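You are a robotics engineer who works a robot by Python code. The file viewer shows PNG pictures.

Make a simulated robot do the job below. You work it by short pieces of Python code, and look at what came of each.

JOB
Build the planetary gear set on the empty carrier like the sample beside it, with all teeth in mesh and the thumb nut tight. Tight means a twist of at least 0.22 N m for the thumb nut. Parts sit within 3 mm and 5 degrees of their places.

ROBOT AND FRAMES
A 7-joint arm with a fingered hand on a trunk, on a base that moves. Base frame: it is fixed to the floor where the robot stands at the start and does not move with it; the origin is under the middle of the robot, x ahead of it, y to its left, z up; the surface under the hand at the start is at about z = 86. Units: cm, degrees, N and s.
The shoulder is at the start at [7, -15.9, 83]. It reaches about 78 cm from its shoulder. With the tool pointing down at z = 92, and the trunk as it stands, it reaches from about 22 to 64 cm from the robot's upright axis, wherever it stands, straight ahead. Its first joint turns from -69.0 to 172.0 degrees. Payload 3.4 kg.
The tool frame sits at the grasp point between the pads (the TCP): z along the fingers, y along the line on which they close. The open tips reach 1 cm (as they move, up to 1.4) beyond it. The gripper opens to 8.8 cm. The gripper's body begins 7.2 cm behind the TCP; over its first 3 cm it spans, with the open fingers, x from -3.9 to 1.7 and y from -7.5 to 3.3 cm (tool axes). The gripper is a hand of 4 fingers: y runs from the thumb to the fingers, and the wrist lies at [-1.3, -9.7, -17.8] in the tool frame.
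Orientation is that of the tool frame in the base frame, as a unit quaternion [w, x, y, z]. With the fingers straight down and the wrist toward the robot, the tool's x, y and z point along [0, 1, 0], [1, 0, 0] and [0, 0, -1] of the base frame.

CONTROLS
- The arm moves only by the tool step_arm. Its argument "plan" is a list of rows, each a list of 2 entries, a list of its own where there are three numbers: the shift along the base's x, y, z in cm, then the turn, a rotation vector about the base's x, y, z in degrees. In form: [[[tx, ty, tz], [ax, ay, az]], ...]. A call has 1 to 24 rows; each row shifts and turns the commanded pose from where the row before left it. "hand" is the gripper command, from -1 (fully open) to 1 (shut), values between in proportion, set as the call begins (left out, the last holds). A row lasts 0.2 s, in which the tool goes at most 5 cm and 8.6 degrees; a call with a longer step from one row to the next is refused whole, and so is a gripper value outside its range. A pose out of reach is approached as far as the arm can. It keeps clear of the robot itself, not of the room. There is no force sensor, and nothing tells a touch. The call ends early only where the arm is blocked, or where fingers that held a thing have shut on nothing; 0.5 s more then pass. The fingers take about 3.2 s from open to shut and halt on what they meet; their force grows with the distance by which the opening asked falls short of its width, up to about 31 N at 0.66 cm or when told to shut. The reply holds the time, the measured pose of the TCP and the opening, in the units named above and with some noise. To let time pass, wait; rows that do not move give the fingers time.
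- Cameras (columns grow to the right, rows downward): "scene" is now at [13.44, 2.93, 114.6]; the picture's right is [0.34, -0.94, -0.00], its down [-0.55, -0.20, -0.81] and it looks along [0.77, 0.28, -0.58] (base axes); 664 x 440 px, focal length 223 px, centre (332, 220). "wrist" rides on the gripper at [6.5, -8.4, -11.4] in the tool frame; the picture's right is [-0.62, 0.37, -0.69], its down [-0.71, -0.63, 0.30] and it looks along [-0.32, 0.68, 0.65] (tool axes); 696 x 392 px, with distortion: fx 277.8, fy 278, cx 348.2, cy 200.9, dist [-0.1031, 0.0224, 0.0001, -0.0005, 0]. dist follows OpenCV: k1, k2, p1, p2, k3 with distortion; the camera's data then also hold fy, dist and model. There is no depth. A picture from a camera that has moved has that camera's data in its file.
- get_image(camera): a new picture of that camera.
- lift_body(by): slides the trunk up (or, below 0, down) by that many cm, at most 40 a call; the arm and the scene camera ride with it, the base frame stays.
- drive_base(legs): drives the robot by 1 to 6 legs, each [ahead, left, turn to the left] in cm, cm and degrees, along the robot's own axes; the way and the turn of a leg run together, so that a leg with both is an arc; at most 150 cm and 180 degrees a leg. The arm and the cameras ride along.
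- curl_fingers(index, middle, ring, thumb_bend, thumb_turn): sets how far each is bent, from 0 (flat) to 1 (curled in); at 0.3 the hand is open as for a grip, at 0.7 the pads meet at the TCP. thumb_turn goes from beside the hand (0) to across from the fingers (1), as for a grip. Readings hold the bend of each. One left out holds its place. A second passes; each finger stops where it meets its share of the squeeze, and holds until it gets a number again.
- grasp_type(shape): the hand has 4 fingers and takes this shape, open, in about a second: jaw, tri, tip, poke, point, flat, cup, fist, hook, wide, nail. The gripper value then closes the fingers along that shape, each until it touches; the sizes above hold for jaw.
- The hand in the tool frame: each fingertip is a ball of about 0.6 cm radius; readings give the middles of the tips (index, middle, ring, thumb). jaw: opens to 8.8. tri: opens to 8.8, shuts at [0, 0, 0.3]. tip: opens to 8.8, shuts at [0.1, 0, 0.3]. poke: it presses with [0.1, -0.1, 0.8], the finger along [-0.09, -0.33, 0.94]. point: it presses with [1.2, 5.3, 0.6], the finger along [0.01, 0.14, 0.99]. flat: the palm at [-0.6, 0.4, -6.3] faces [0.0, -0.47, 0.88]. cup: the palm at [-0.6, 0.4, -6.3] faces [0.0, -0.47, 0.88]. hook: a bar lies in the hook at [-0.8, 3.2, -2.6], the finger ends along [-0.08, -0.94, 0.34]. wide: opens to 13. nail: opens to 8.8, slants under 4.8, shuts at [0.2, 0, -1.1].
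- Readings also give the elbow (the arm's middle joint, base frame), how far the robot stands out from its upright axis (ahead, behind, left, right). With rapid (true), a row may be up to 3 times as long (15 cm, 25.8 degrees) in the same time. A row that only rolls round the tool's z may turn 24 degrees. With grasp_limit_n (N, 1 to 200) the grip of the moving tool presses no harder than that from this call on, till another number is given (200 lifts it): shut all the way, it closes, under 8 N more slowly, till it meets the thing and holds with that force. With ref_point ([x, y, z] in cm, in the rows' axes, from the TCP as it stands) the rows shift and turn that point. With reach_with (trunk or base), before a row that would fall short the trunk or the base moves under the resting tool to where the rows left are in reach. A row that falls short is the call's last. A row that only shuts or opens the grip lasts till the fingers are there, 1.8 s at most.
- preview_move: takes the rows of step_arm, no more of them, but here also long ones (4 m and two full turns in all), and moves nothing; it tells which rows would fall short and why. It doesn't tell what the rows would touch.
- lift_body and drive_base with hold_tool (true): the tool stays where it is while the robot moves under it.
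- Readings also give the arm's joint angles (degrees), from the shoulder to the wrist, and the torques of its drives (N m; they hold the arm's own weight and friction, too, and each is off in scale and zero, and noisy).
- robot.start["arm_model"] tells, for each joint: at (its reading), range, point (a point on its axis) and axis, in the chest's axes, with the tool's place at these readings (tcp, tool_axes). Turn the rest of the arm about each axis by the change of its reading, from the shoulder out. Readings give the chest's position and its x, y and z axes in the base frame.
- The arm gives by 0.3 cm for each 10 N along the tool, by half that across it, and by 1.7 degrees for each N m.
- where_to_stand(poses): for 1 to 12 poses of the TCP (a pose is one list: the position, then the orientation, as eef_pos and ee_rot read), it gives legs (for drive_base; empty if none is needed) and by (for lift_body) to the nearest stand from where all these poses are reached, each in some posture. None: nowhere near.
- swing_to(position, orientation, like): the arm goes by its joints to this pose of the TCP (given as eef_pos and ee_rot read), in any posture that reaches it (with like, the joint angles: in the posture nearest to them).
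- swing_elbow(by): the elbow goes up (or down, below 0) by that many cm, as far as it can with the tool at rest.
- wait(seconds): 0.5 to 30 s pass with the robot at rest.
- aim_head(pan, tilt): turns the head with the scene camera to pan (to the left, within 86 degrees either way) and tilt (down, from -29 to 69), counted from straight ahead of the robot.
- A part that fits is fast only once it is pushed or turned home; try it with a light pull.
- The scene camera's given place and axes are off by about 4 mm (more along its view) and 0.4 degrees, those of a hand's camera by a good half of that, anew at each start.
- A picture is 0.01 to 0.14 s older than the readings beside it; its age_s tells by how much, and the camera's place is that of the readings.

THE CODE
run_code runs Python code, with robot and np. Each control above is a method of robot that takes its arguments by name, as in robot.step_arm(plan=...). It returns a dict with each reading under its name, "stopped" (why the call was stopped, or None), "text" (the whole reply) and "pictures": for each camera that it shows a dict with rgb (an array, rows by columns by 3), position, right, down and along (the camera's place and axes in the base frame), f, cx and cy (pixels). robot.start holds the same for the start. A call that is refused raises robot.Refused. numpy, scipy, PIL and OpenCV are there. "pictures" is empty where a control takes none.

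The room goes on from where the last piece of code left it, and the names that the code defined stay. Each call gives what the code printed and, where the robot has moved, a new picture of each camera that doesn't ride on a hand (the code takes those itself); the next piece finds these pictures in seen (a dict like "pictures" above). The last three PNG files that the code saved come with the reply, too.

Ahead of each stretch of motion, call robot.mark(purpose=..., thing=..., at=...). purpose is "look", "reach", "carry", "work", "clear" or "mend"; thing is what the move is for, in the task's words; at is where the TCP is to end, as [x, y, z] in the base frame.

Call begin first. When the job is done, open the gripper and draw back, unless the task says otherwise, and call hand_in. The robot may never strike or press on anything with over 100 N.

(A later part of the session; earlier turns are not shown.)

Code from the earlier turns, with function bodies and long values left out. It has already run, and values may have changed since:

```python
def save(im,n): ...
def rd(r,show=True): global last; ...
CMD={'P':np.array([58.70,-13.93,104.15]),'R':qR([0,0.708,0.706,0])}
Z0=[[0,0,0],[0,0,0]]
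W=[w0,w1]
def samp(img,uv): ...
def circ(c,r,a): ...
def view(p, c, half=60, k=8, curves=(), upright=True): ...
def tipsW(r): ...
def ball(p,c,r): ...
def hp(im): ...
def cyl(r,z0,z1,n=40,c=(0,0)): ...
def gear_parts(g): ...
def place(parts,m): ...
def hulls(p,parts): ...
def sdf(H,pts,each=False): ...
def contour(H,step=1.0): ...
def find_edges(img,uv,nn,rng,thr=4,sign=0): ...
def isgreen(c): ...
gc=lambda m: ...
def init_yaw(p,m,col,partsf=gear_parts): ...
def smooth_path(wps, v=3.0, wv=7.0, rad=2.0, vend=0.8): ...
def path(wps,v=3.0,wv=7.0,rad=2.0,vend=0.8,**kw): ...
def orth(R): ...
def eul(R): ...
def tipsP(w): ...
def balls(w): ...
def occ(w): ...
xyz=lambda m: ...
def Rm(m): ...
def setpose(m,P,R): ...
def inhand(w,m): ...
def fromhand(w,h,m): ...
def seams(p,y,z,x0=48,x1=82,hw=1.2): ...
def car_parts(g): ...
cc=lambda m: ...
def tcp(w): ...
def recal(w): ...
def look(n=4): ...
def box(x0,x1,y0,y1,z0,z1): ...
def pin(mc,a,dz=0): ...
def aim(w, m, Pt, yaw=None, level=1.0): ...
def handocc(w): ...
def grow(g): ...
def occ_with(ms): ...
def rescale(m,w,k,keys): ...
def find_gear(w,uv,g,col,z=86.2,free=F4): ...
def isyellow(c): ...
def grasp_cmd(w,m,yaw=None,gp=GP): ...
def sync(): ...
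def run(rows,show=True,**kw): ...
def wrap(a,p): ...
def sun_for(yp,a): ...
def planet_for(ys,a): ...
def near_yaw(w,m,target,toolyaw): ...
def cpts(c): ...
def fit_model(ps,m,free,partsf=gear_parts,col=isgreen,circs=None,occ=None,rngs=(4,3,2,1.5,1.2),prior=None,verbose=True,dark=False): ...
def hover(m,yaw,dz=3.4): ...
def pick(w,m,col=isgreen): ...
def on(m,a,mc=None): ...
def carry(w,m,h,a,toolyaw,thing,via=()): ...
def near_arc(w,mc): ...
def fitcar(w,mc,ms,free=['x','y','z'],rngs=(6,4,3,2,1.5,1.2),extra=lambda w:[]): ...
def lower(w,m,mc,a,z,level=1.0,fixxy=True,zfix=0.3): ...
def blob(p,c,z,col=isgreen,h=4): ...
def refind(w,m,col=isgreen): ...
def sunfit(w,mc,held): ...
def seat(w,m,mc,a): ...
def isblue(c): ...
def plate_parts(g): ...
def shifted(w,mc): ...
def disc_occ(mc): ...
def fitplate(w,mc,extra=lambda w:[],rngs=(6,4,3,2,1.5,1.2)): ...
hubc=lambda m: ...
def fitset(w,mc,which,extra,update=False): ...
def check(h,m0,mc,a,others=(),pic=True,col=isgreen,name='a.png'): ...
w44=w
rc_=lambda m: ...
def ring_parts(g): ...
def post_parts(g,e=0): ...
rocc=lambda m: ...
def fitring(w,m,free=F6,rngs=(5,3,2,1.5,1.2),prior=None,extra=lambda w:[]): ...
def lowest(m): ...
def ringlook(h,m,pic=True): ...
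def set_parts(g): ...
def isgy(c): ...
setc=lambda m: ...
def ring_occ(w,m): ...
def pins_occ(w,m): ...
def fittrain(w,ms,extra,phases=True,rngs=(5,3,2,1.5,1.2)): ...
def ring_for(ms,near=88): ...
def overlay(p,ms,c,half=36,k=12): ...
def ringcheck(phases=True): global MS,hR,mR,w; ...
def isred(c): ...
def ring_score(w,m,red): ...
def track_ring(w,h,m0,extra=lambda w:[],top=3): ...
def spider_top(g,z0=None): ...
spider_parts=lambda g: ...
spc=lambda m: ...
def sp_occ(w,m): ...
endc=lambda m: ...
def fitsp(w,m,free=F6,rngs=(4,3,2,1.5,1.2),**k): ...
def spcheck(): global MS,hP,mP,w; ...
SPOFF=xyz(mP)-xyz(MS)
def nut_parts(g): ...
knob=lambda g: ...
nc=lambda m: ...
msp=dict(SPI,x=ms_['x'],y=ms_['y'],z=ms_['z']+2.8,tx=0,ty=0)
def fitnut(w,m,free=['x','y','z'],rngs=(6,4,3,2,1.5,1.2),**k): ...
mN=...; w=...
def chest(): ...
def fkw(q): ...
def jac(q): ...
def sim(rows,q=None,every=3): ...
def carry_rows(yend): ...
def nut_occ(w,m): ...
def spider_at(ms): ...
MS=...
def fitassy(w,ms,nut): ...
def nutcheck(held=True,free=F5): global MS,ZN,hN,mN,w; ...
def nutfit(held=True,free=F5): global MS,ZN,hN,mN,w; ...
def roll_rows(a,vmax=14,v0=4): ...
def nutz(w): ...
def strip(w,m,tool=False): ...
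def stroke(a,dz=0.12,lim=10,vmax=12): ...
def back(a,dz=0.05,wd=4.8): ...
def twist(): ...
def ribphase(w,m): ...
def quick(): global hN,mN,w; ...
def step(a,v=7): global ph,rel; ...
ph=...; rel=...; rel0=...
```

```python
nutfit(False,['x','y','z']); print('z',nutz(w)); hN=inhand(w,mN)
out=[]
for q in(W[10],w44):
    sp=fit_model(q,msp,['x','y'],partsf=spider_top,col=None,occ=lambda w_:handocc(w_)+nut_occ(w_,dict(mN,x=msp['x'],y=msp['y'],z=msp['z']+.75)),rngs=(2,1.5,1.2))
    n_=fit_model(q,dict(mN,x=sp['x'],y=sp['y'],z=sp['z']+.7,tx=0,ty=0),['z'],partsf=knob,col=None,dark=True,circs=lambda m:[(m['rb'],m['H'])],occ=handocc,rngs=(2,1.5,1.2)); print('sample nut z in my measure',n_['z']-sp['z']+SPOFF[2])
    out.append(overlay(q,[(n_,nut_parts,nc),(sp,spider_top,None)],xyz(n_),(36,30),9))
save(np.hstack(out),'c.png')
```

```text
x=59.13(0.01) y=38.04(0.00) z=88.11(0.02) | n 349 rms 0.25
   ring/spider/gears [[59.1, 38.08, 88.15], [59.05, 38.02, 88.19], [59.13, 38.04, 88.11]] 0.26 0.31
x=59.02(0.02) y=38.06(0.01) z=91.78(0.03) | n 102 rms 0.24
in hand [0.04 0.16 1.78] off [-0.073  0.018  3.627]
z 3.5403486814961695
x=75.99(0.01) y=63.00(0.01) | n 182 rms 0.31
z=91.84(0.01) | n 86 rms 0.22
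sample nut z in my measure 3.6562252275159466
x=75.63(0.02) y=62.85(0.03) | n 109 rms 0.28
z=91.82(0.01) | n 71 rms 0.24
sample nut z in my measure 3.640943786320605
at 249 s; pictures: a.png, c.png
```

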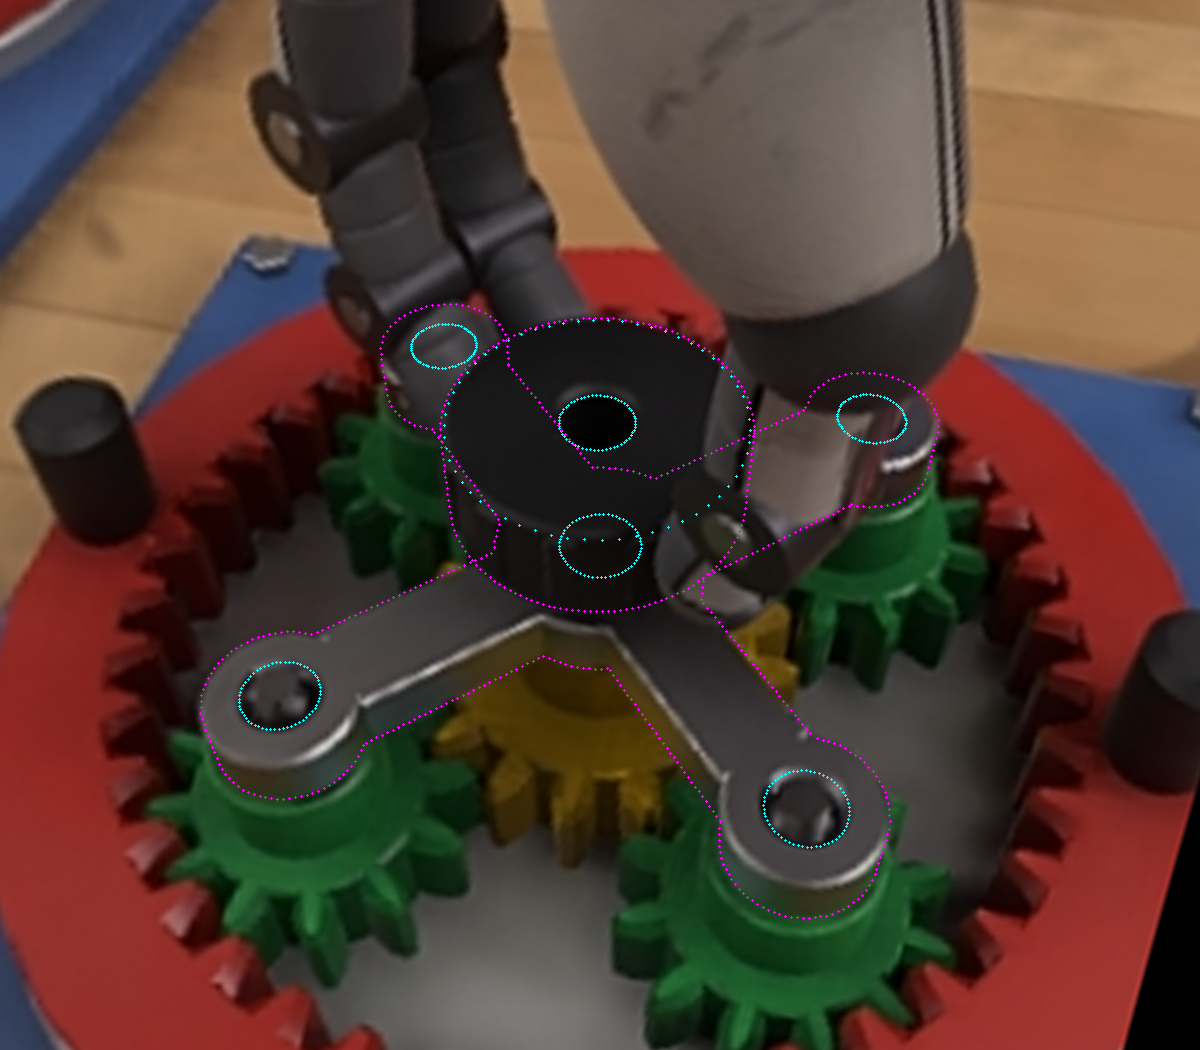

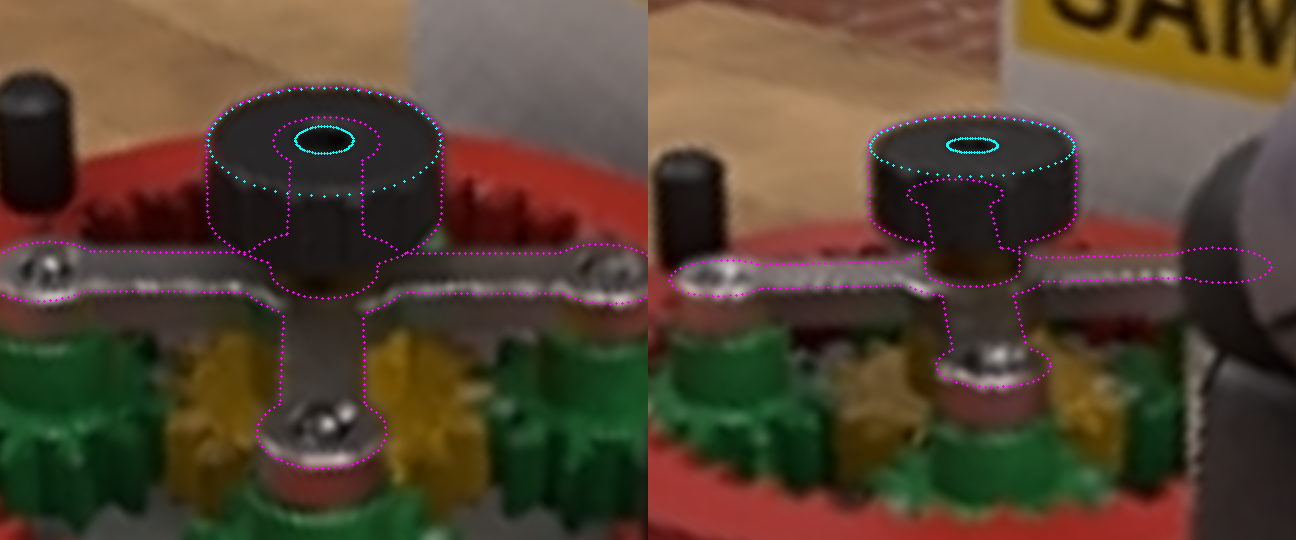

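```python
def rundown(a=156):
    global ph,rel,rel0
    if not back(a,0.02): return False
    r=run([Z0],hand=1,grasp_limit_n=12,show=False)
    ph,rel=quick(); rel0=rel
    for i in range(3):
        rows=roll_rows(-a/3,9,3); rows[0][0]=[0,0,-.018]
        r=run(rows); ph,rel=quick()
        if abs(wrap(rel-rel0,30))>7 or abs(twist())>0.25 or r['stopped']: return False
    return True
print('still free',rundown())
save(view(w,xyz(mN)+[0,0,1.5],(70,60),7)['rgb'],'c.png')
```

```text
W 99 tcp [58.74 38.13 93.65] [-1.5189e+02  4.2000e-01  1.5000e-01]
  yaw -151.89 rib (np.float64(1.2), np.float64(12.1)) rel 3.1 twist 0.06 in hand [0.18 0.03 1.73]
t 257.7 pos [58.82, 38.01, 93.55] yaw,ty,tx [1.5617e+02 2.2000e-01 1.3000e-01] w 2.66 stop None elbow [50.41, 30.89, 134.48]
   q [132.5, -4.9, -15.2, 103.8, -131.6, 67.0, 19.2] tau [11.05, 0.37, -2.46, -2.69, -0.16, 0.27, 0.06]
   tips [[0.85, 1.84, 0.34], [-0.81, 1.81, 0.3], [-2.18, -0.29, -5.44], [-0.01, -2.21, 0.24]] [0.59, 0.59, 1.0, 0.56, 1.0]
   err [-0.18 -0.06  0.02] [0.13 0.22 0.17]
W 100 tcp [58.79 37.99 93.63] [1.5615e+02 2.8000e-01 1.5000e-01]
  yaw 156.15 rib (np.float64(11.4), np.float64(13.3)) rel 5.2 twist 0.03 in hand [0.12 0.   1.72]
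t 259.7 pos [58.87, 38.01, 93.51] yaw,ty,tx [1.0401e+02 1.0000e-02 1.1000e-01] w 2.61 stop None elbow [49.85, 27.04, 137.91]
   q [141.8, 0.1, -14.8, 124.3, -96.5, 44.9, 28.7] tau [8.92, -0.08, -0.59, -0.95, -0.18, 0.29, 0.07]
   tips [[0.85, 1.84, 0.34], [-0.81, 1.81, 0.3], [-2.18, -0.29, -5.44], [0.1, -2.16, 0.23]] [0.59, 0.59, 1.0, 0.58, 1.0]
   err [-0.13 -0.06  0.  ] [0.11 0.01 0.01]
W 101 tcp [58.94 38.01 93.55] [ 1.0389e+02 -4.0000e-02  1.2000e-01]
  yaw 103.89 rib (np.float64(-8.7), np.float64(11.6)) rel 7.4 twist -0.08 in hand [0.08 0.06 1.73]
t 261.8 pos [58.9, 37.97, 93.64] yaw,ty,tx [51.83 -0.07 -0.15] w 2.68 stop None elbow [44.58, 29.88, 139.53]
   q [147.4, -10.5, -6.5, 139.9, -31.2, 33.9, 24.4] tau [8.45, 0.36, -0.6, -1.24, -0.05, -0.09, 0.09]
   tips [[0.67, 1.7, 0.31], [-0.65, 1.88, 0.41], [-2.18, -0.29, -5.44], [-0.17, -2.12, 0.23]] [0.59, 0.58, 1.0, 0.58, 1.0]
   err [-0.1  -0.1   0.15] [-0.15 -0.07 -0.17]
W 102 tcp [58.97 38.   93.7 ] [51.77 -0.24 -0.26]
  yaw 51.77 rib (np.float64(0.9), np.float64(8.5)) rel 9.1 twist 0.18 in hand [0.01 0.1  1.77]
still free True
at 262 s; pictures: scene, b.png, c.png
```

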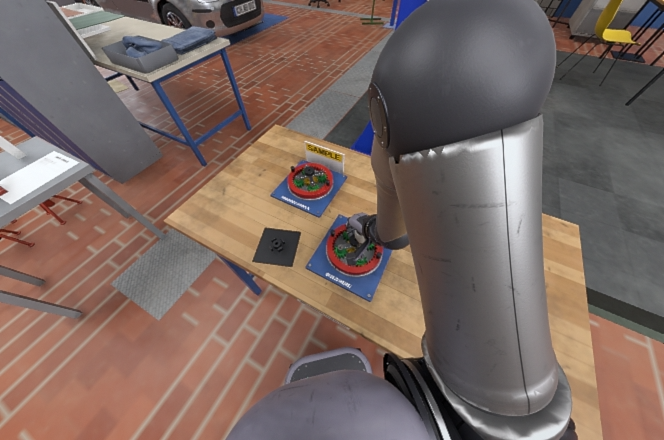

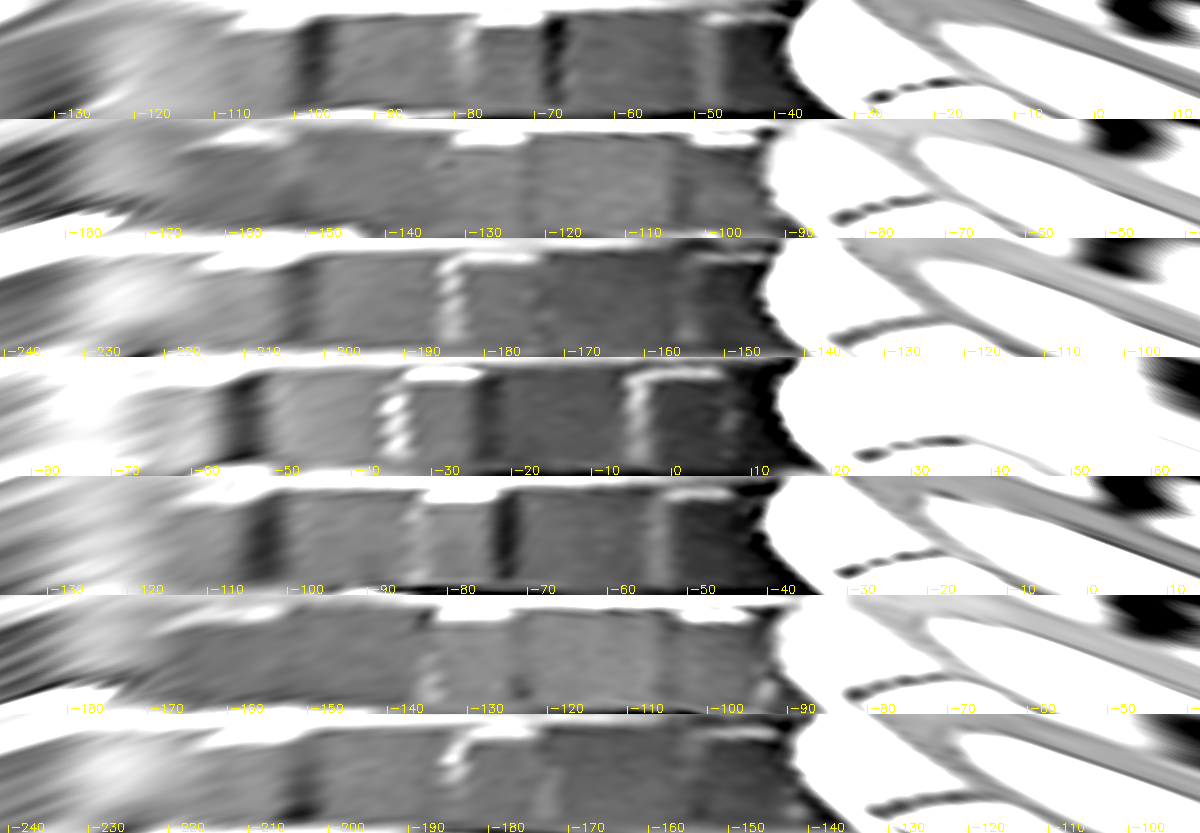

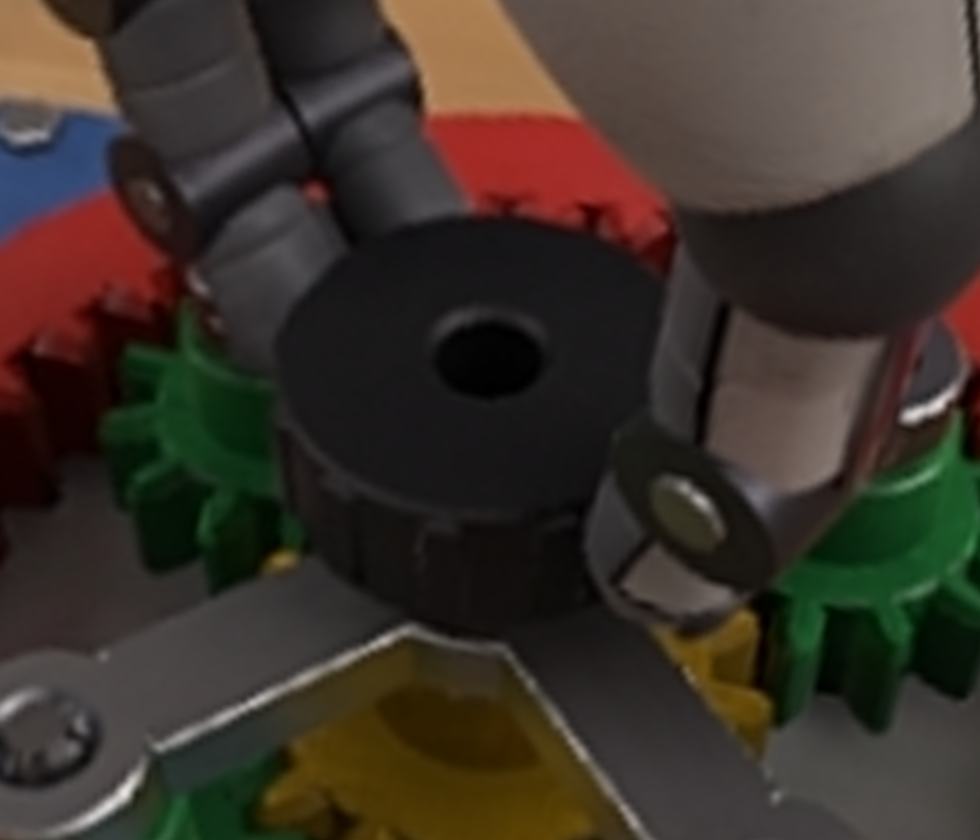

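```python
w=look(6)
nutfit(False,['x','y','z']); print('nutz',nutz(w)); hN=inhand(w,mN)
```

```text
W 103 tcp [58.97 38.   93.7 ] [51.77 -0.24 -0.26]
x=59.16(0.01) y=38.08(0.00) z=88.27(0.01) | n 395 rms 0.23
   ring/spider/gears [[59.14, 38.12, 88.31], [59.13, 38.12, 88.29], [59.16, 38.08, 88.27]] 0.26 0.27
x=59.03(0.03) y=38.08(0.01) z=91.92(0.03) | n 97 rms 0.23
in hand [0.01 0.11 1.78] off [-0.102 -0.044  3.635]
nutz 3.5213692899240954
at 262 s; pictures: a.png
```

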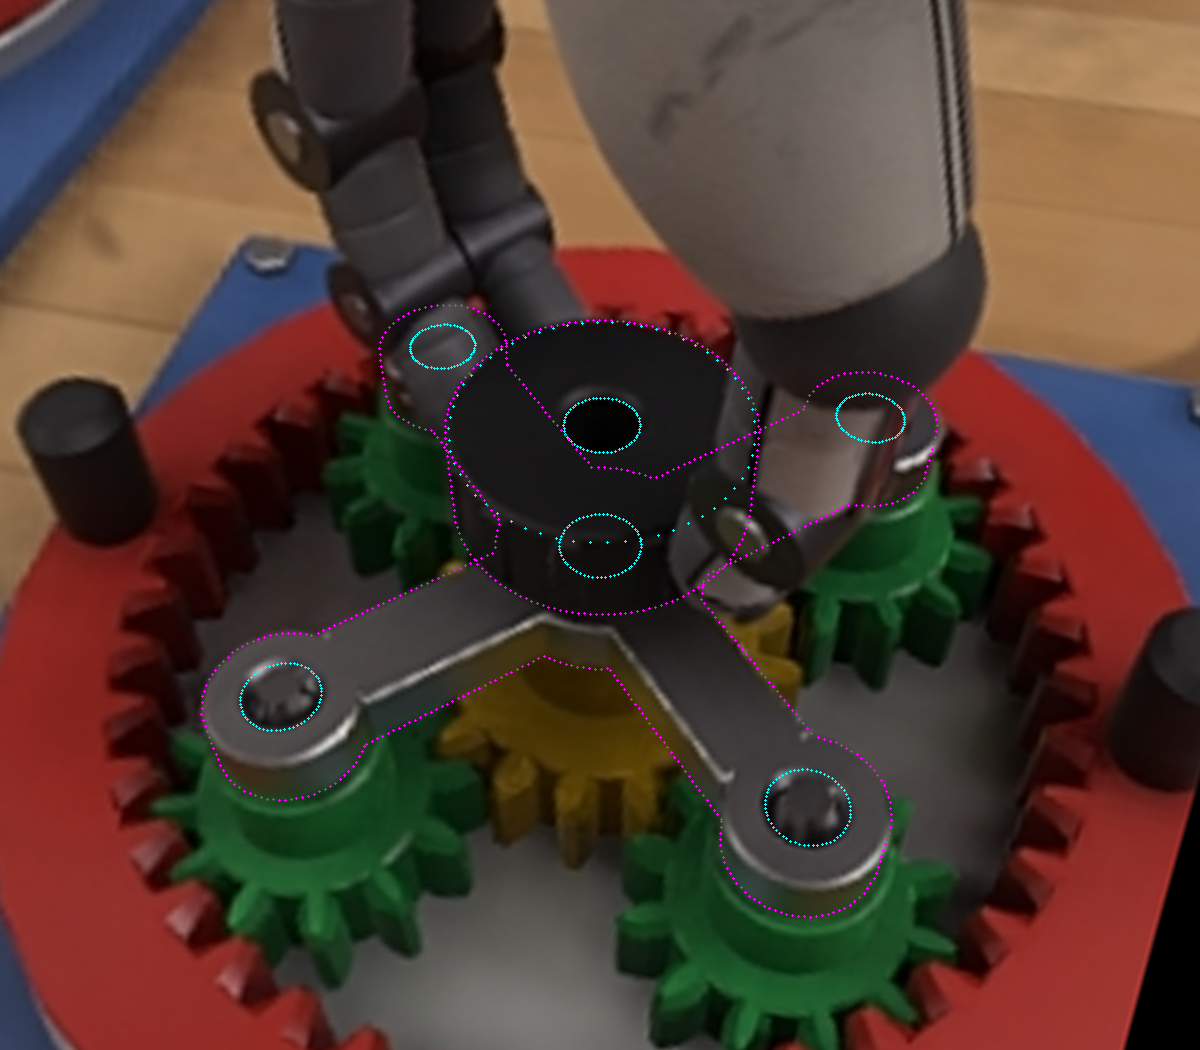

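```python
robot.mark(purpose='work',thing='thumb nut',at=[59.0,38.07,93.5])
ok=back(150,0.02); print(ok)
r=run([Z0],hand=1,grasp_limit_n=18,show=False); print(r['width'],r['fingertips'],r['joint torques'])
ph,rel=quick(); rel0=rel
m=step(20); print(last['joint torques'],last['fingertips'])
```

```text
True
2.62 [[0.79, 1.89, 0.29], [-0.71, 1.89, 0.29], [-2.1, -0.61, -5.13], [0.04, -2.06, 0.23]] [12.08, 1.1, -2.32, -3.47, -0.21, 0.39, -0.06]
W 104 tcp [58.83 38.14 93.59] [-158.45    0.37    0.35]
  yaw -158.45 rib (np.float64(-0.2), np.float64(11.4)) rel 8.2 twist 0.0 in hand [0.2  0.1  1.75]
t 270.0 pos [58.86, 37.92, 93.72] yaw,ty,tx [-1.7789e+02  8.0000e-02  8.0000e-02] w 2.28 stop None elbow [49.81, 32.61, 133.37]
   q [129.6, -8.2, -12.7, 96.5, -145.3, 73.3, 9.2] tau [12.2, 0.56, -1.59, -3.27, 0.38, 0.44, 0.02]
   tips [[0.78, 1.87, 0.3], [-0.79, 1.75, 0.37], [-2.1, -0.37, -5.56], [-0.17, -1.99, 0.23]] [0.59, 0.59, 1.0, 0.6, 1.0]
   err [-0.14 -0.15  0.22] [0.08 0.08 0.11]
W 105 tcp [58.84 37.95 93.71] [-1.7781e+02  1.3000e-01  1.5000e-01]
  yaw -177.81 rib (np.float64(-12.0), np.float64(10.0)) rel -14.2 twist 0.17 in hand [0.06 0.1  1.77]
  NUT MOVED 11.8 of 20
[12.2, 0.56, -1.59, -3.27, 0.38, 0.44, 0.02] [[0.78, 1.87, 0.3], [-0.79, 1.75, 0.37], [-2.1, -0.37, -5.56], [-0.17, -1.99, 0.23]]
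at 270 s; pictures: scene, b.png
```

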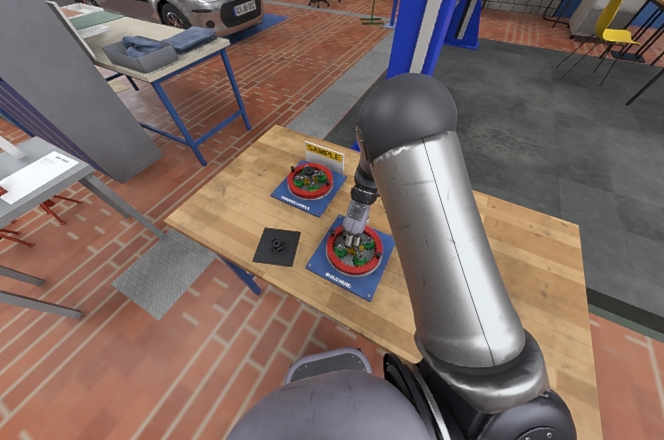

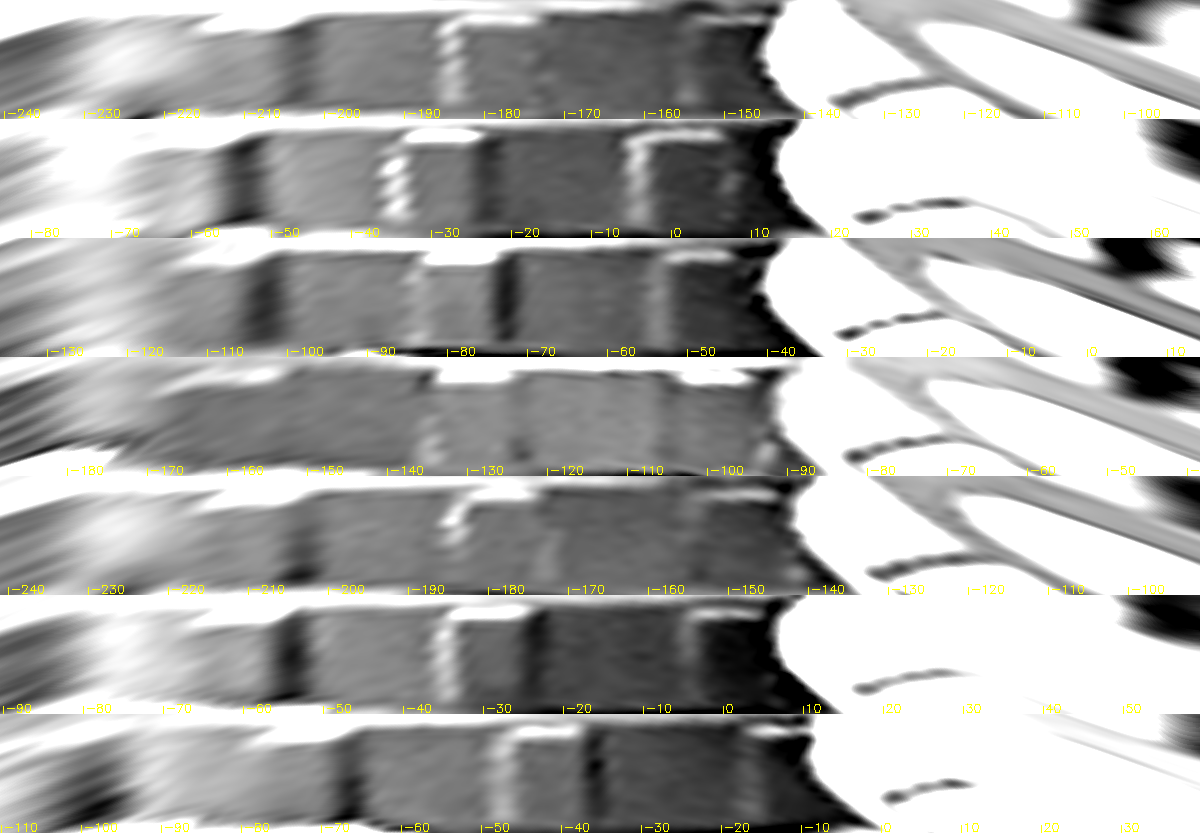

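```python
m=step(18); print(last['joint torques'],last['fingertips'])
save(overlay(w,[(mN,nut_parts,nc)],xyz(MS)+[0,0,4],(120,105),5),'a.png')
```

```text
t 271.2 pos [58.85, 37.94, 93.7] yaw,ty,tx [1.6447e+02 1.2000e-01 3.4000e-01] w 2.31 stop None elbow [50.46, 31.13, 133.93]
   q [131.5, -5.0, -13.8, 101.0, -137.0, 68.9, 16.8] tau [11.53, 0.99, -1.24, -2.9, 0.45, 0.28, 0.19]
   tips [[0.78, 1.87, 0.3], [-0.79, 1.75, 0.37], [-2.1, -0.37, -5.56], [-0.27, -2.12, 0.17]] [0.59, 0.6, 1.0, 0.6, 1.0]
   err [-0.15 -0.13  0.2 ] [0.34 0.12 0.47]
W 106 tcp [58.85 38.05 93.55] [164.42   0.34   0.31]
  yaw 164.42 rib (np.float64(1.7), np.float64(9.0)) rel -12.7 twist 0.27 in hand [0.06 0.08 1.76]
  NUT MOVED 16.3 of 18
[11.53, 0.99, -1.24, -2.9, 0.45, 0.28, 0.19] [[0.78, 1.87, 0.3], [-0.79, 1.75, 0.37], [-2.1, -0.37, -5.56], [-0.27, -2.12, 0.17]]
at 271 s; pictures: scene, b.png, a.png
```

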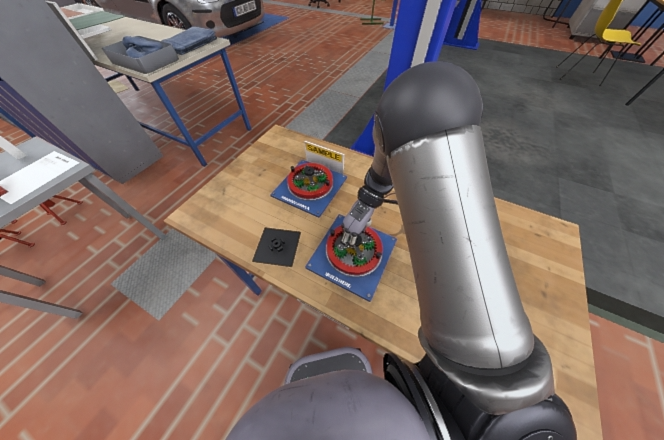

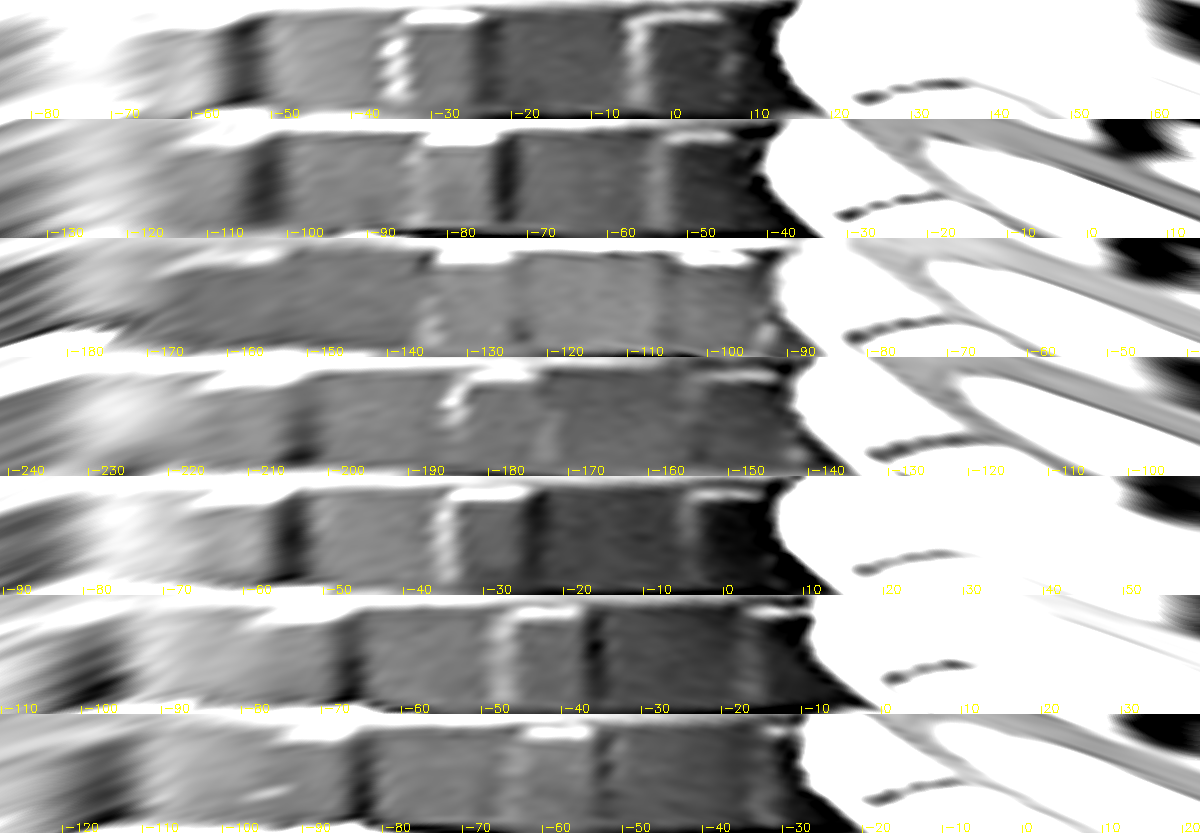

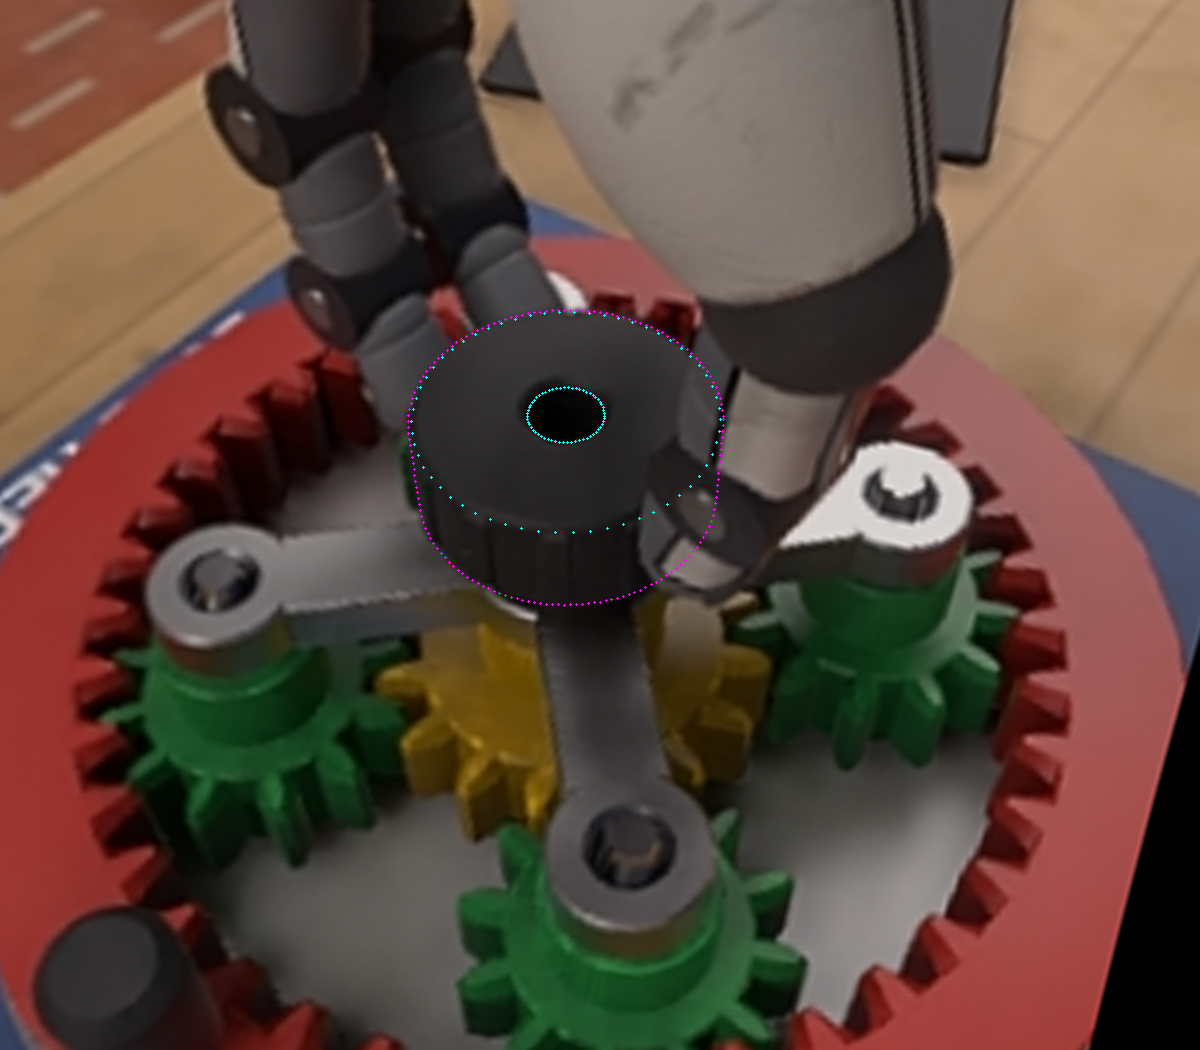

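```python
g=robot.get_image(camera='wrist'); print([k for k in g.keys()]); print(g.get('joint torques'))
m=step(18); print(last['joint torques'],last['fingertips'])
```

```text
['stopped', 'text', 'taken', 'pictures']
None
t 272.5 pos [58.85, 38.0, 93.67] yaw,ty,tx [1.4672e+02 1.0000e-02 2.6000e-01] w 2.31 stop None elbow [50.73, 30.06, 135.24]
   q [134.0, -3.3, -15.2, 107.1, -126.9, 63.1, 22.4] tau [10.73, 0.61, -1.61, -2.38, 0.35, 0.04, 0.27]
   tips [[0.68, 1.79, 0.26], [-0.73, 1.71, 0.38], [-2.1, -0.37, -5.56], [-0.33, -2.13, 0.2]] [0.59, 0.6, 1.0, 0.6, 1.0]
   err [-0.15 -0.07  0.18] [0.26 0.01 0.72]
W 107 tcp [58.79 38.16 93.5 ] [ 1.4655e+02 -3.0000e-02  2.5000e-01]
  yaw 146.55 rib (np.float64(-9.2), np.float64(11.4)) rel -5.8 twist 0.31 in hand [ 0.1  -0.03  1.68]
  NUT MOVED 10.9 of 18
[10.73, 0.61, -1.61, -2.38, 0.35, 0.04, 0.27] [[0.68, 1.79, 0.26], [-0.73, 1.71, 0.38], [-2.1, -0.37, -5.56], [-0.33, -2.13, 0.2]]
at 273 s; pictures: scene, b.png
```

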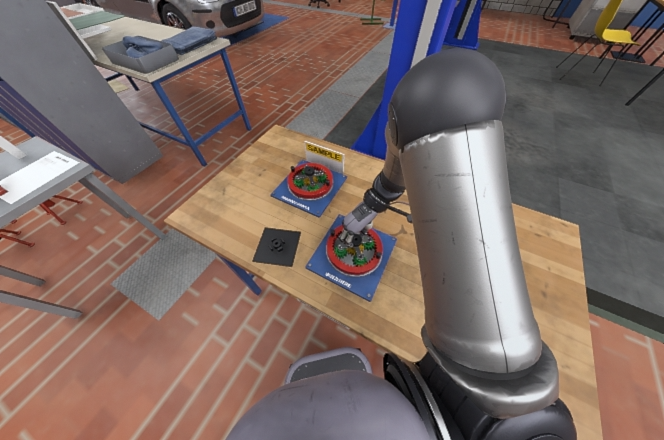

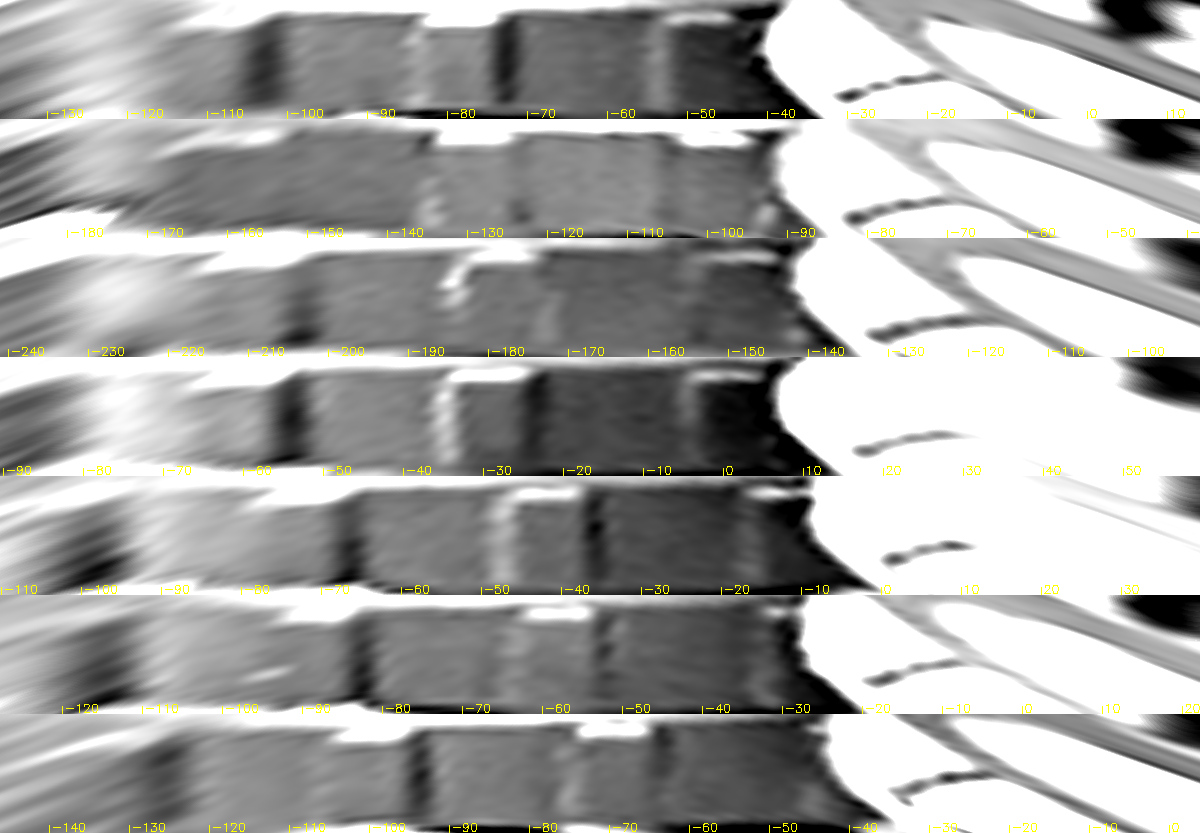

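```python
m=step(15,6); print(last['joint torques'],last['fingertips'])
save(overlay(w,[(mN,nut_parts,nc)],xyz(MS)+[0,0,4],(120,105),5),'a.png')
```

```text
t 273.9 pos [58.87, 38.11, 93.6] yaw,ty,tx [ 1.3158e+02 -3.0000e-02  2.5000e-01] w 2.27 stop None elbow [50.71, 28.56, 136.38]
   q [136.9, -1.1, -15.3, 113.1, -118.4, 56.5, 26.4] tau [9.77, 0.45, -2.17, -1.57, 0.14, 0.19, 0.43]
   tips [[0.75, 1.69, 0.24], [-0.68, 1.88, 0.34], [-2.1, -0.37, -5.56], [-0.23, -2.02, 0.2]] [0.59, 0.6, 1.0, 0.6, 1.0]
   err [-0.13  0.04  0.11] [ 0.25 -0.03  0.58]
W 108 tcp [59.05 37.98 93.57] [ 1.3139e+02 -8.0000e-02  2.4000e-01]
  yaw 131.39 rib (np.float64(14.8), np.float64(9.2)) rel 3.4 twist 0.27 in hand [ 0.19 -0.12  1.63]
  NUT MOVED 6.0 of 15
[9.77, 0.45, -2.17, -1.57, 0.14, 0.19, 0.43] [[0.75, 1.69, 0.24], [-0.68, 1.88, 0.34], [-2.1, -0.37, -5.56], [-0.23, -2.02, 0.2]]
at 274 s; pictures: scene, b.png, a.png
```

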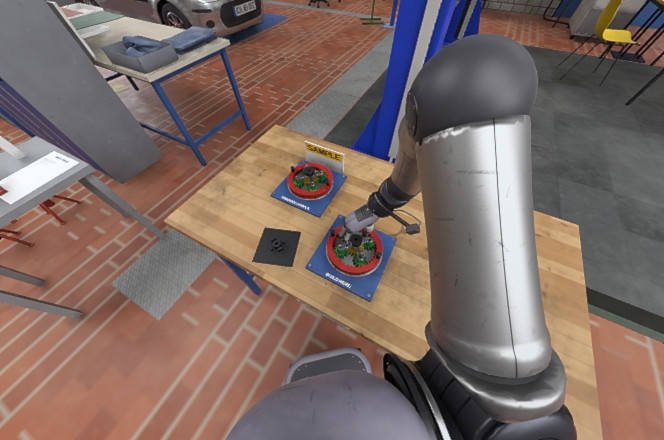

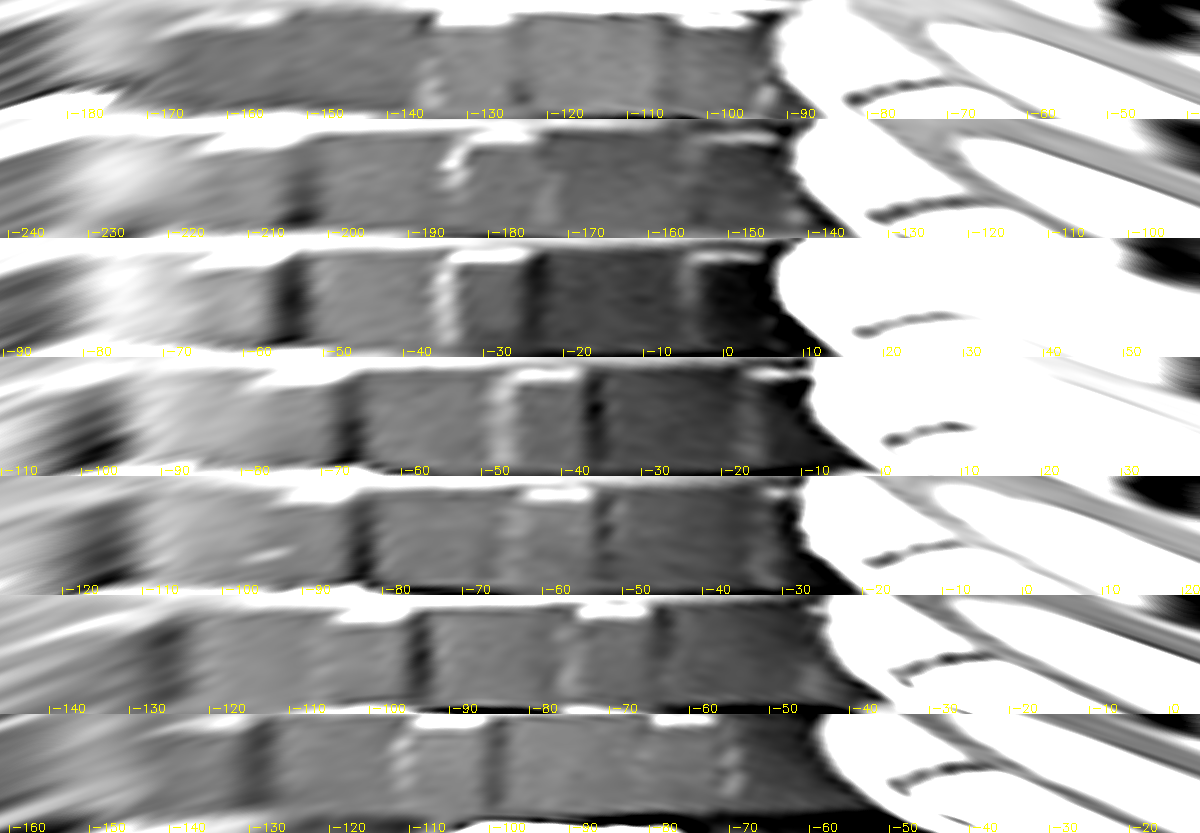

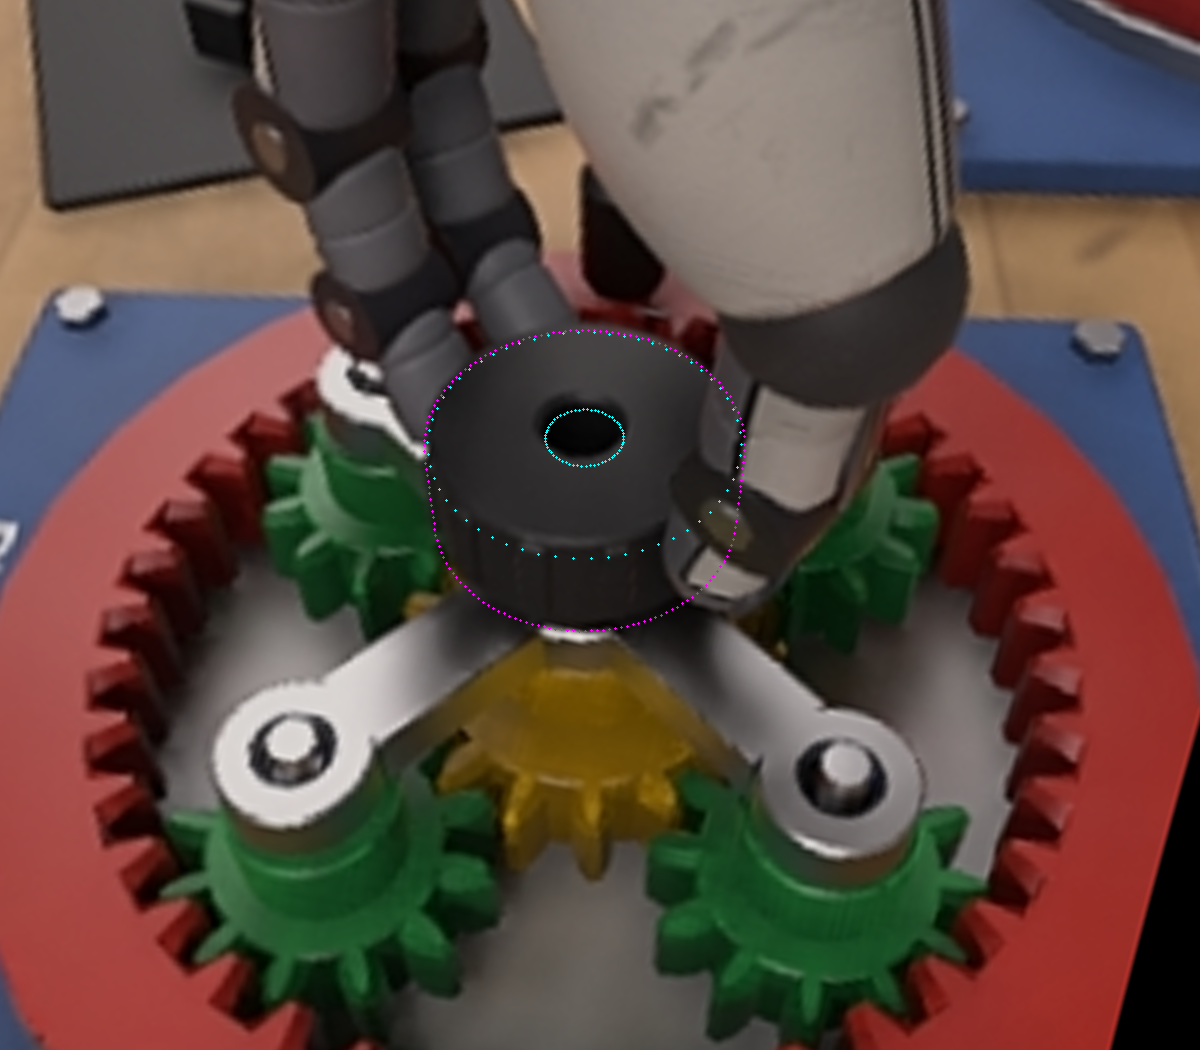

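```python
def avg(n=6):
    R=[robot.wait(seconds=0.5) for i in range(n)]
    tau=np.array([r['joint torques'] for r in R]); q=np.mean([r['joint angles'] for r in R],0)
    print('q',q.round(2)); print('tau',tau.mean(0).round(3),'sd',tau.std(0).round(3)); print('j7',tau[:,6])
    from scipy.spatial.transform import Rotation as Rr
    Y=[eul(Rr.from_quat(np.roll(r['ee_rot'],-1)).as_matrix())[0] for r in R]; print('yaw',np.round(Y,2),'cmd',eul(CMD['R'])[0],'pos',np.mean([r['eef_pos'] for r in R],0).round(2),CMD['P'].round(2))
    return q,tau,R
qA,tA,RA=avg(6)
J=jac(qA); print(J.round(3))
```

```text
q [ 136.9    -1.02  -15.3   113.2  -118.3    56.4    26.4 ]
tau [ 9.302e+00  8.000e-03 -1.673e+00 -1.673e+00  6.700e-02  2.750e-01
  4.220e-01] sd [0.256 0.241 0.184 0.255 0.022 0.017 0.033]
j7 [0.43 0.39 0.43 0.37 0.44 0.47]
yaw [131.47 131.47 131.47 131.47 131.47 131.47] cmd 131.0 pos [58.87 38.11 93.6 ] [59.   38.07 93.49]
[[ 0.185  0.044 -0.275 -0.347  0.049 -0.17  -0.029]
 [ 0.154 -0.032  0.302 -0.219  0.146  0.058 -0.012]
 [ 0.334  0.014  0.007 -0.114  0.033  0.091  0.008]
 [ 0.639  0.561  0.514 -0.478  0.452  0.437 -0.397]
 [-0.769  0.467  0.451  0.857  0.052  0.858  0.455]
 [ 0.    -0.683  0.73  -0.193 -0.89   0.272 -0.797]]
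at 277 s; pictures: scene
```

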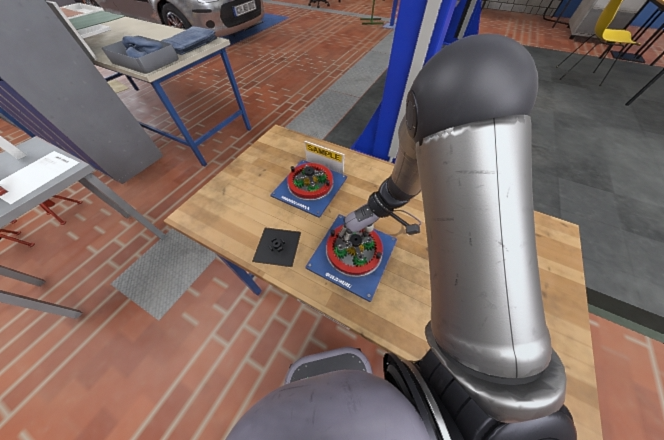

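```python
rows=[Z0]+roll_rows(-12,5,3)
p0_=ph
r=run(rows,hand=1,grasp_limit_n=23)
ph,rel=quick(); print('moved',-(wrap(ph-p0_+6,30)-6))
qB,tB,RB=avg(6)
save(overlay(w,[(mN,nut_parts,nc)],xyz(MS)+[0,0,4],(120,105),5),'a.png')
```

```text
t 278.3 pos [58.98, 38.17, 93.6] yaw,ty,tx [1.2002e+02 9.0000e-02 3.3000e-01] w 2.13 stop None elbow [50.45, 27.5, 136.78]
   q [138.9, -0.1, -15.3, 117.6, -110.5, 51.6, 28.4] tau [9.37, -0.05, -1.04, -0.73, 0.04, 0.66, 0.63]
   tips [[0.67, 1.84, 0.32], [-0.8, 1.64, 0.29], [-2.1, -0.37, -5.56], [-0.4, -1.99, 0.18]] [0.59, 0.61, 1.0, 0.6, 1.0]
   err [-0.02  0.1   0.11] [0.33 0.09 1.02]
W 109 tcp [59.06 38.17 93.5 ] [1.1998e+02 3.0000e-02 2.9000e-01]
  yaw 119.98 rib (np.float64(11.0), np.float64(13.5)) rel 11.0 twist 0.34 in hand [ 0.37 -0.19  1.55]
moved 3.8000000000000007
q [ 1.390e+02 -1.000e-01 -1.530e+01  1.176e+02 -1.104e+02  5.150e+01
  2.840e+01]
tau [ 9.117 -0.137 -1.242 -0.802 -0.05   0.725  0.573] sd [0.124 0.122 0.098 0.113 0.054 0.026 0.007]
j7 [0.58 0.58 0.57 0.57 0.58 0.56]
yaw [119.91 119.91 119.91 119.91 119.91 119.91] cmd 119.0 pos [58.98 38.17 93.6 ] [59.   38.07 93.49]
at 281 s; pictures: scene, b.png, a.png
```

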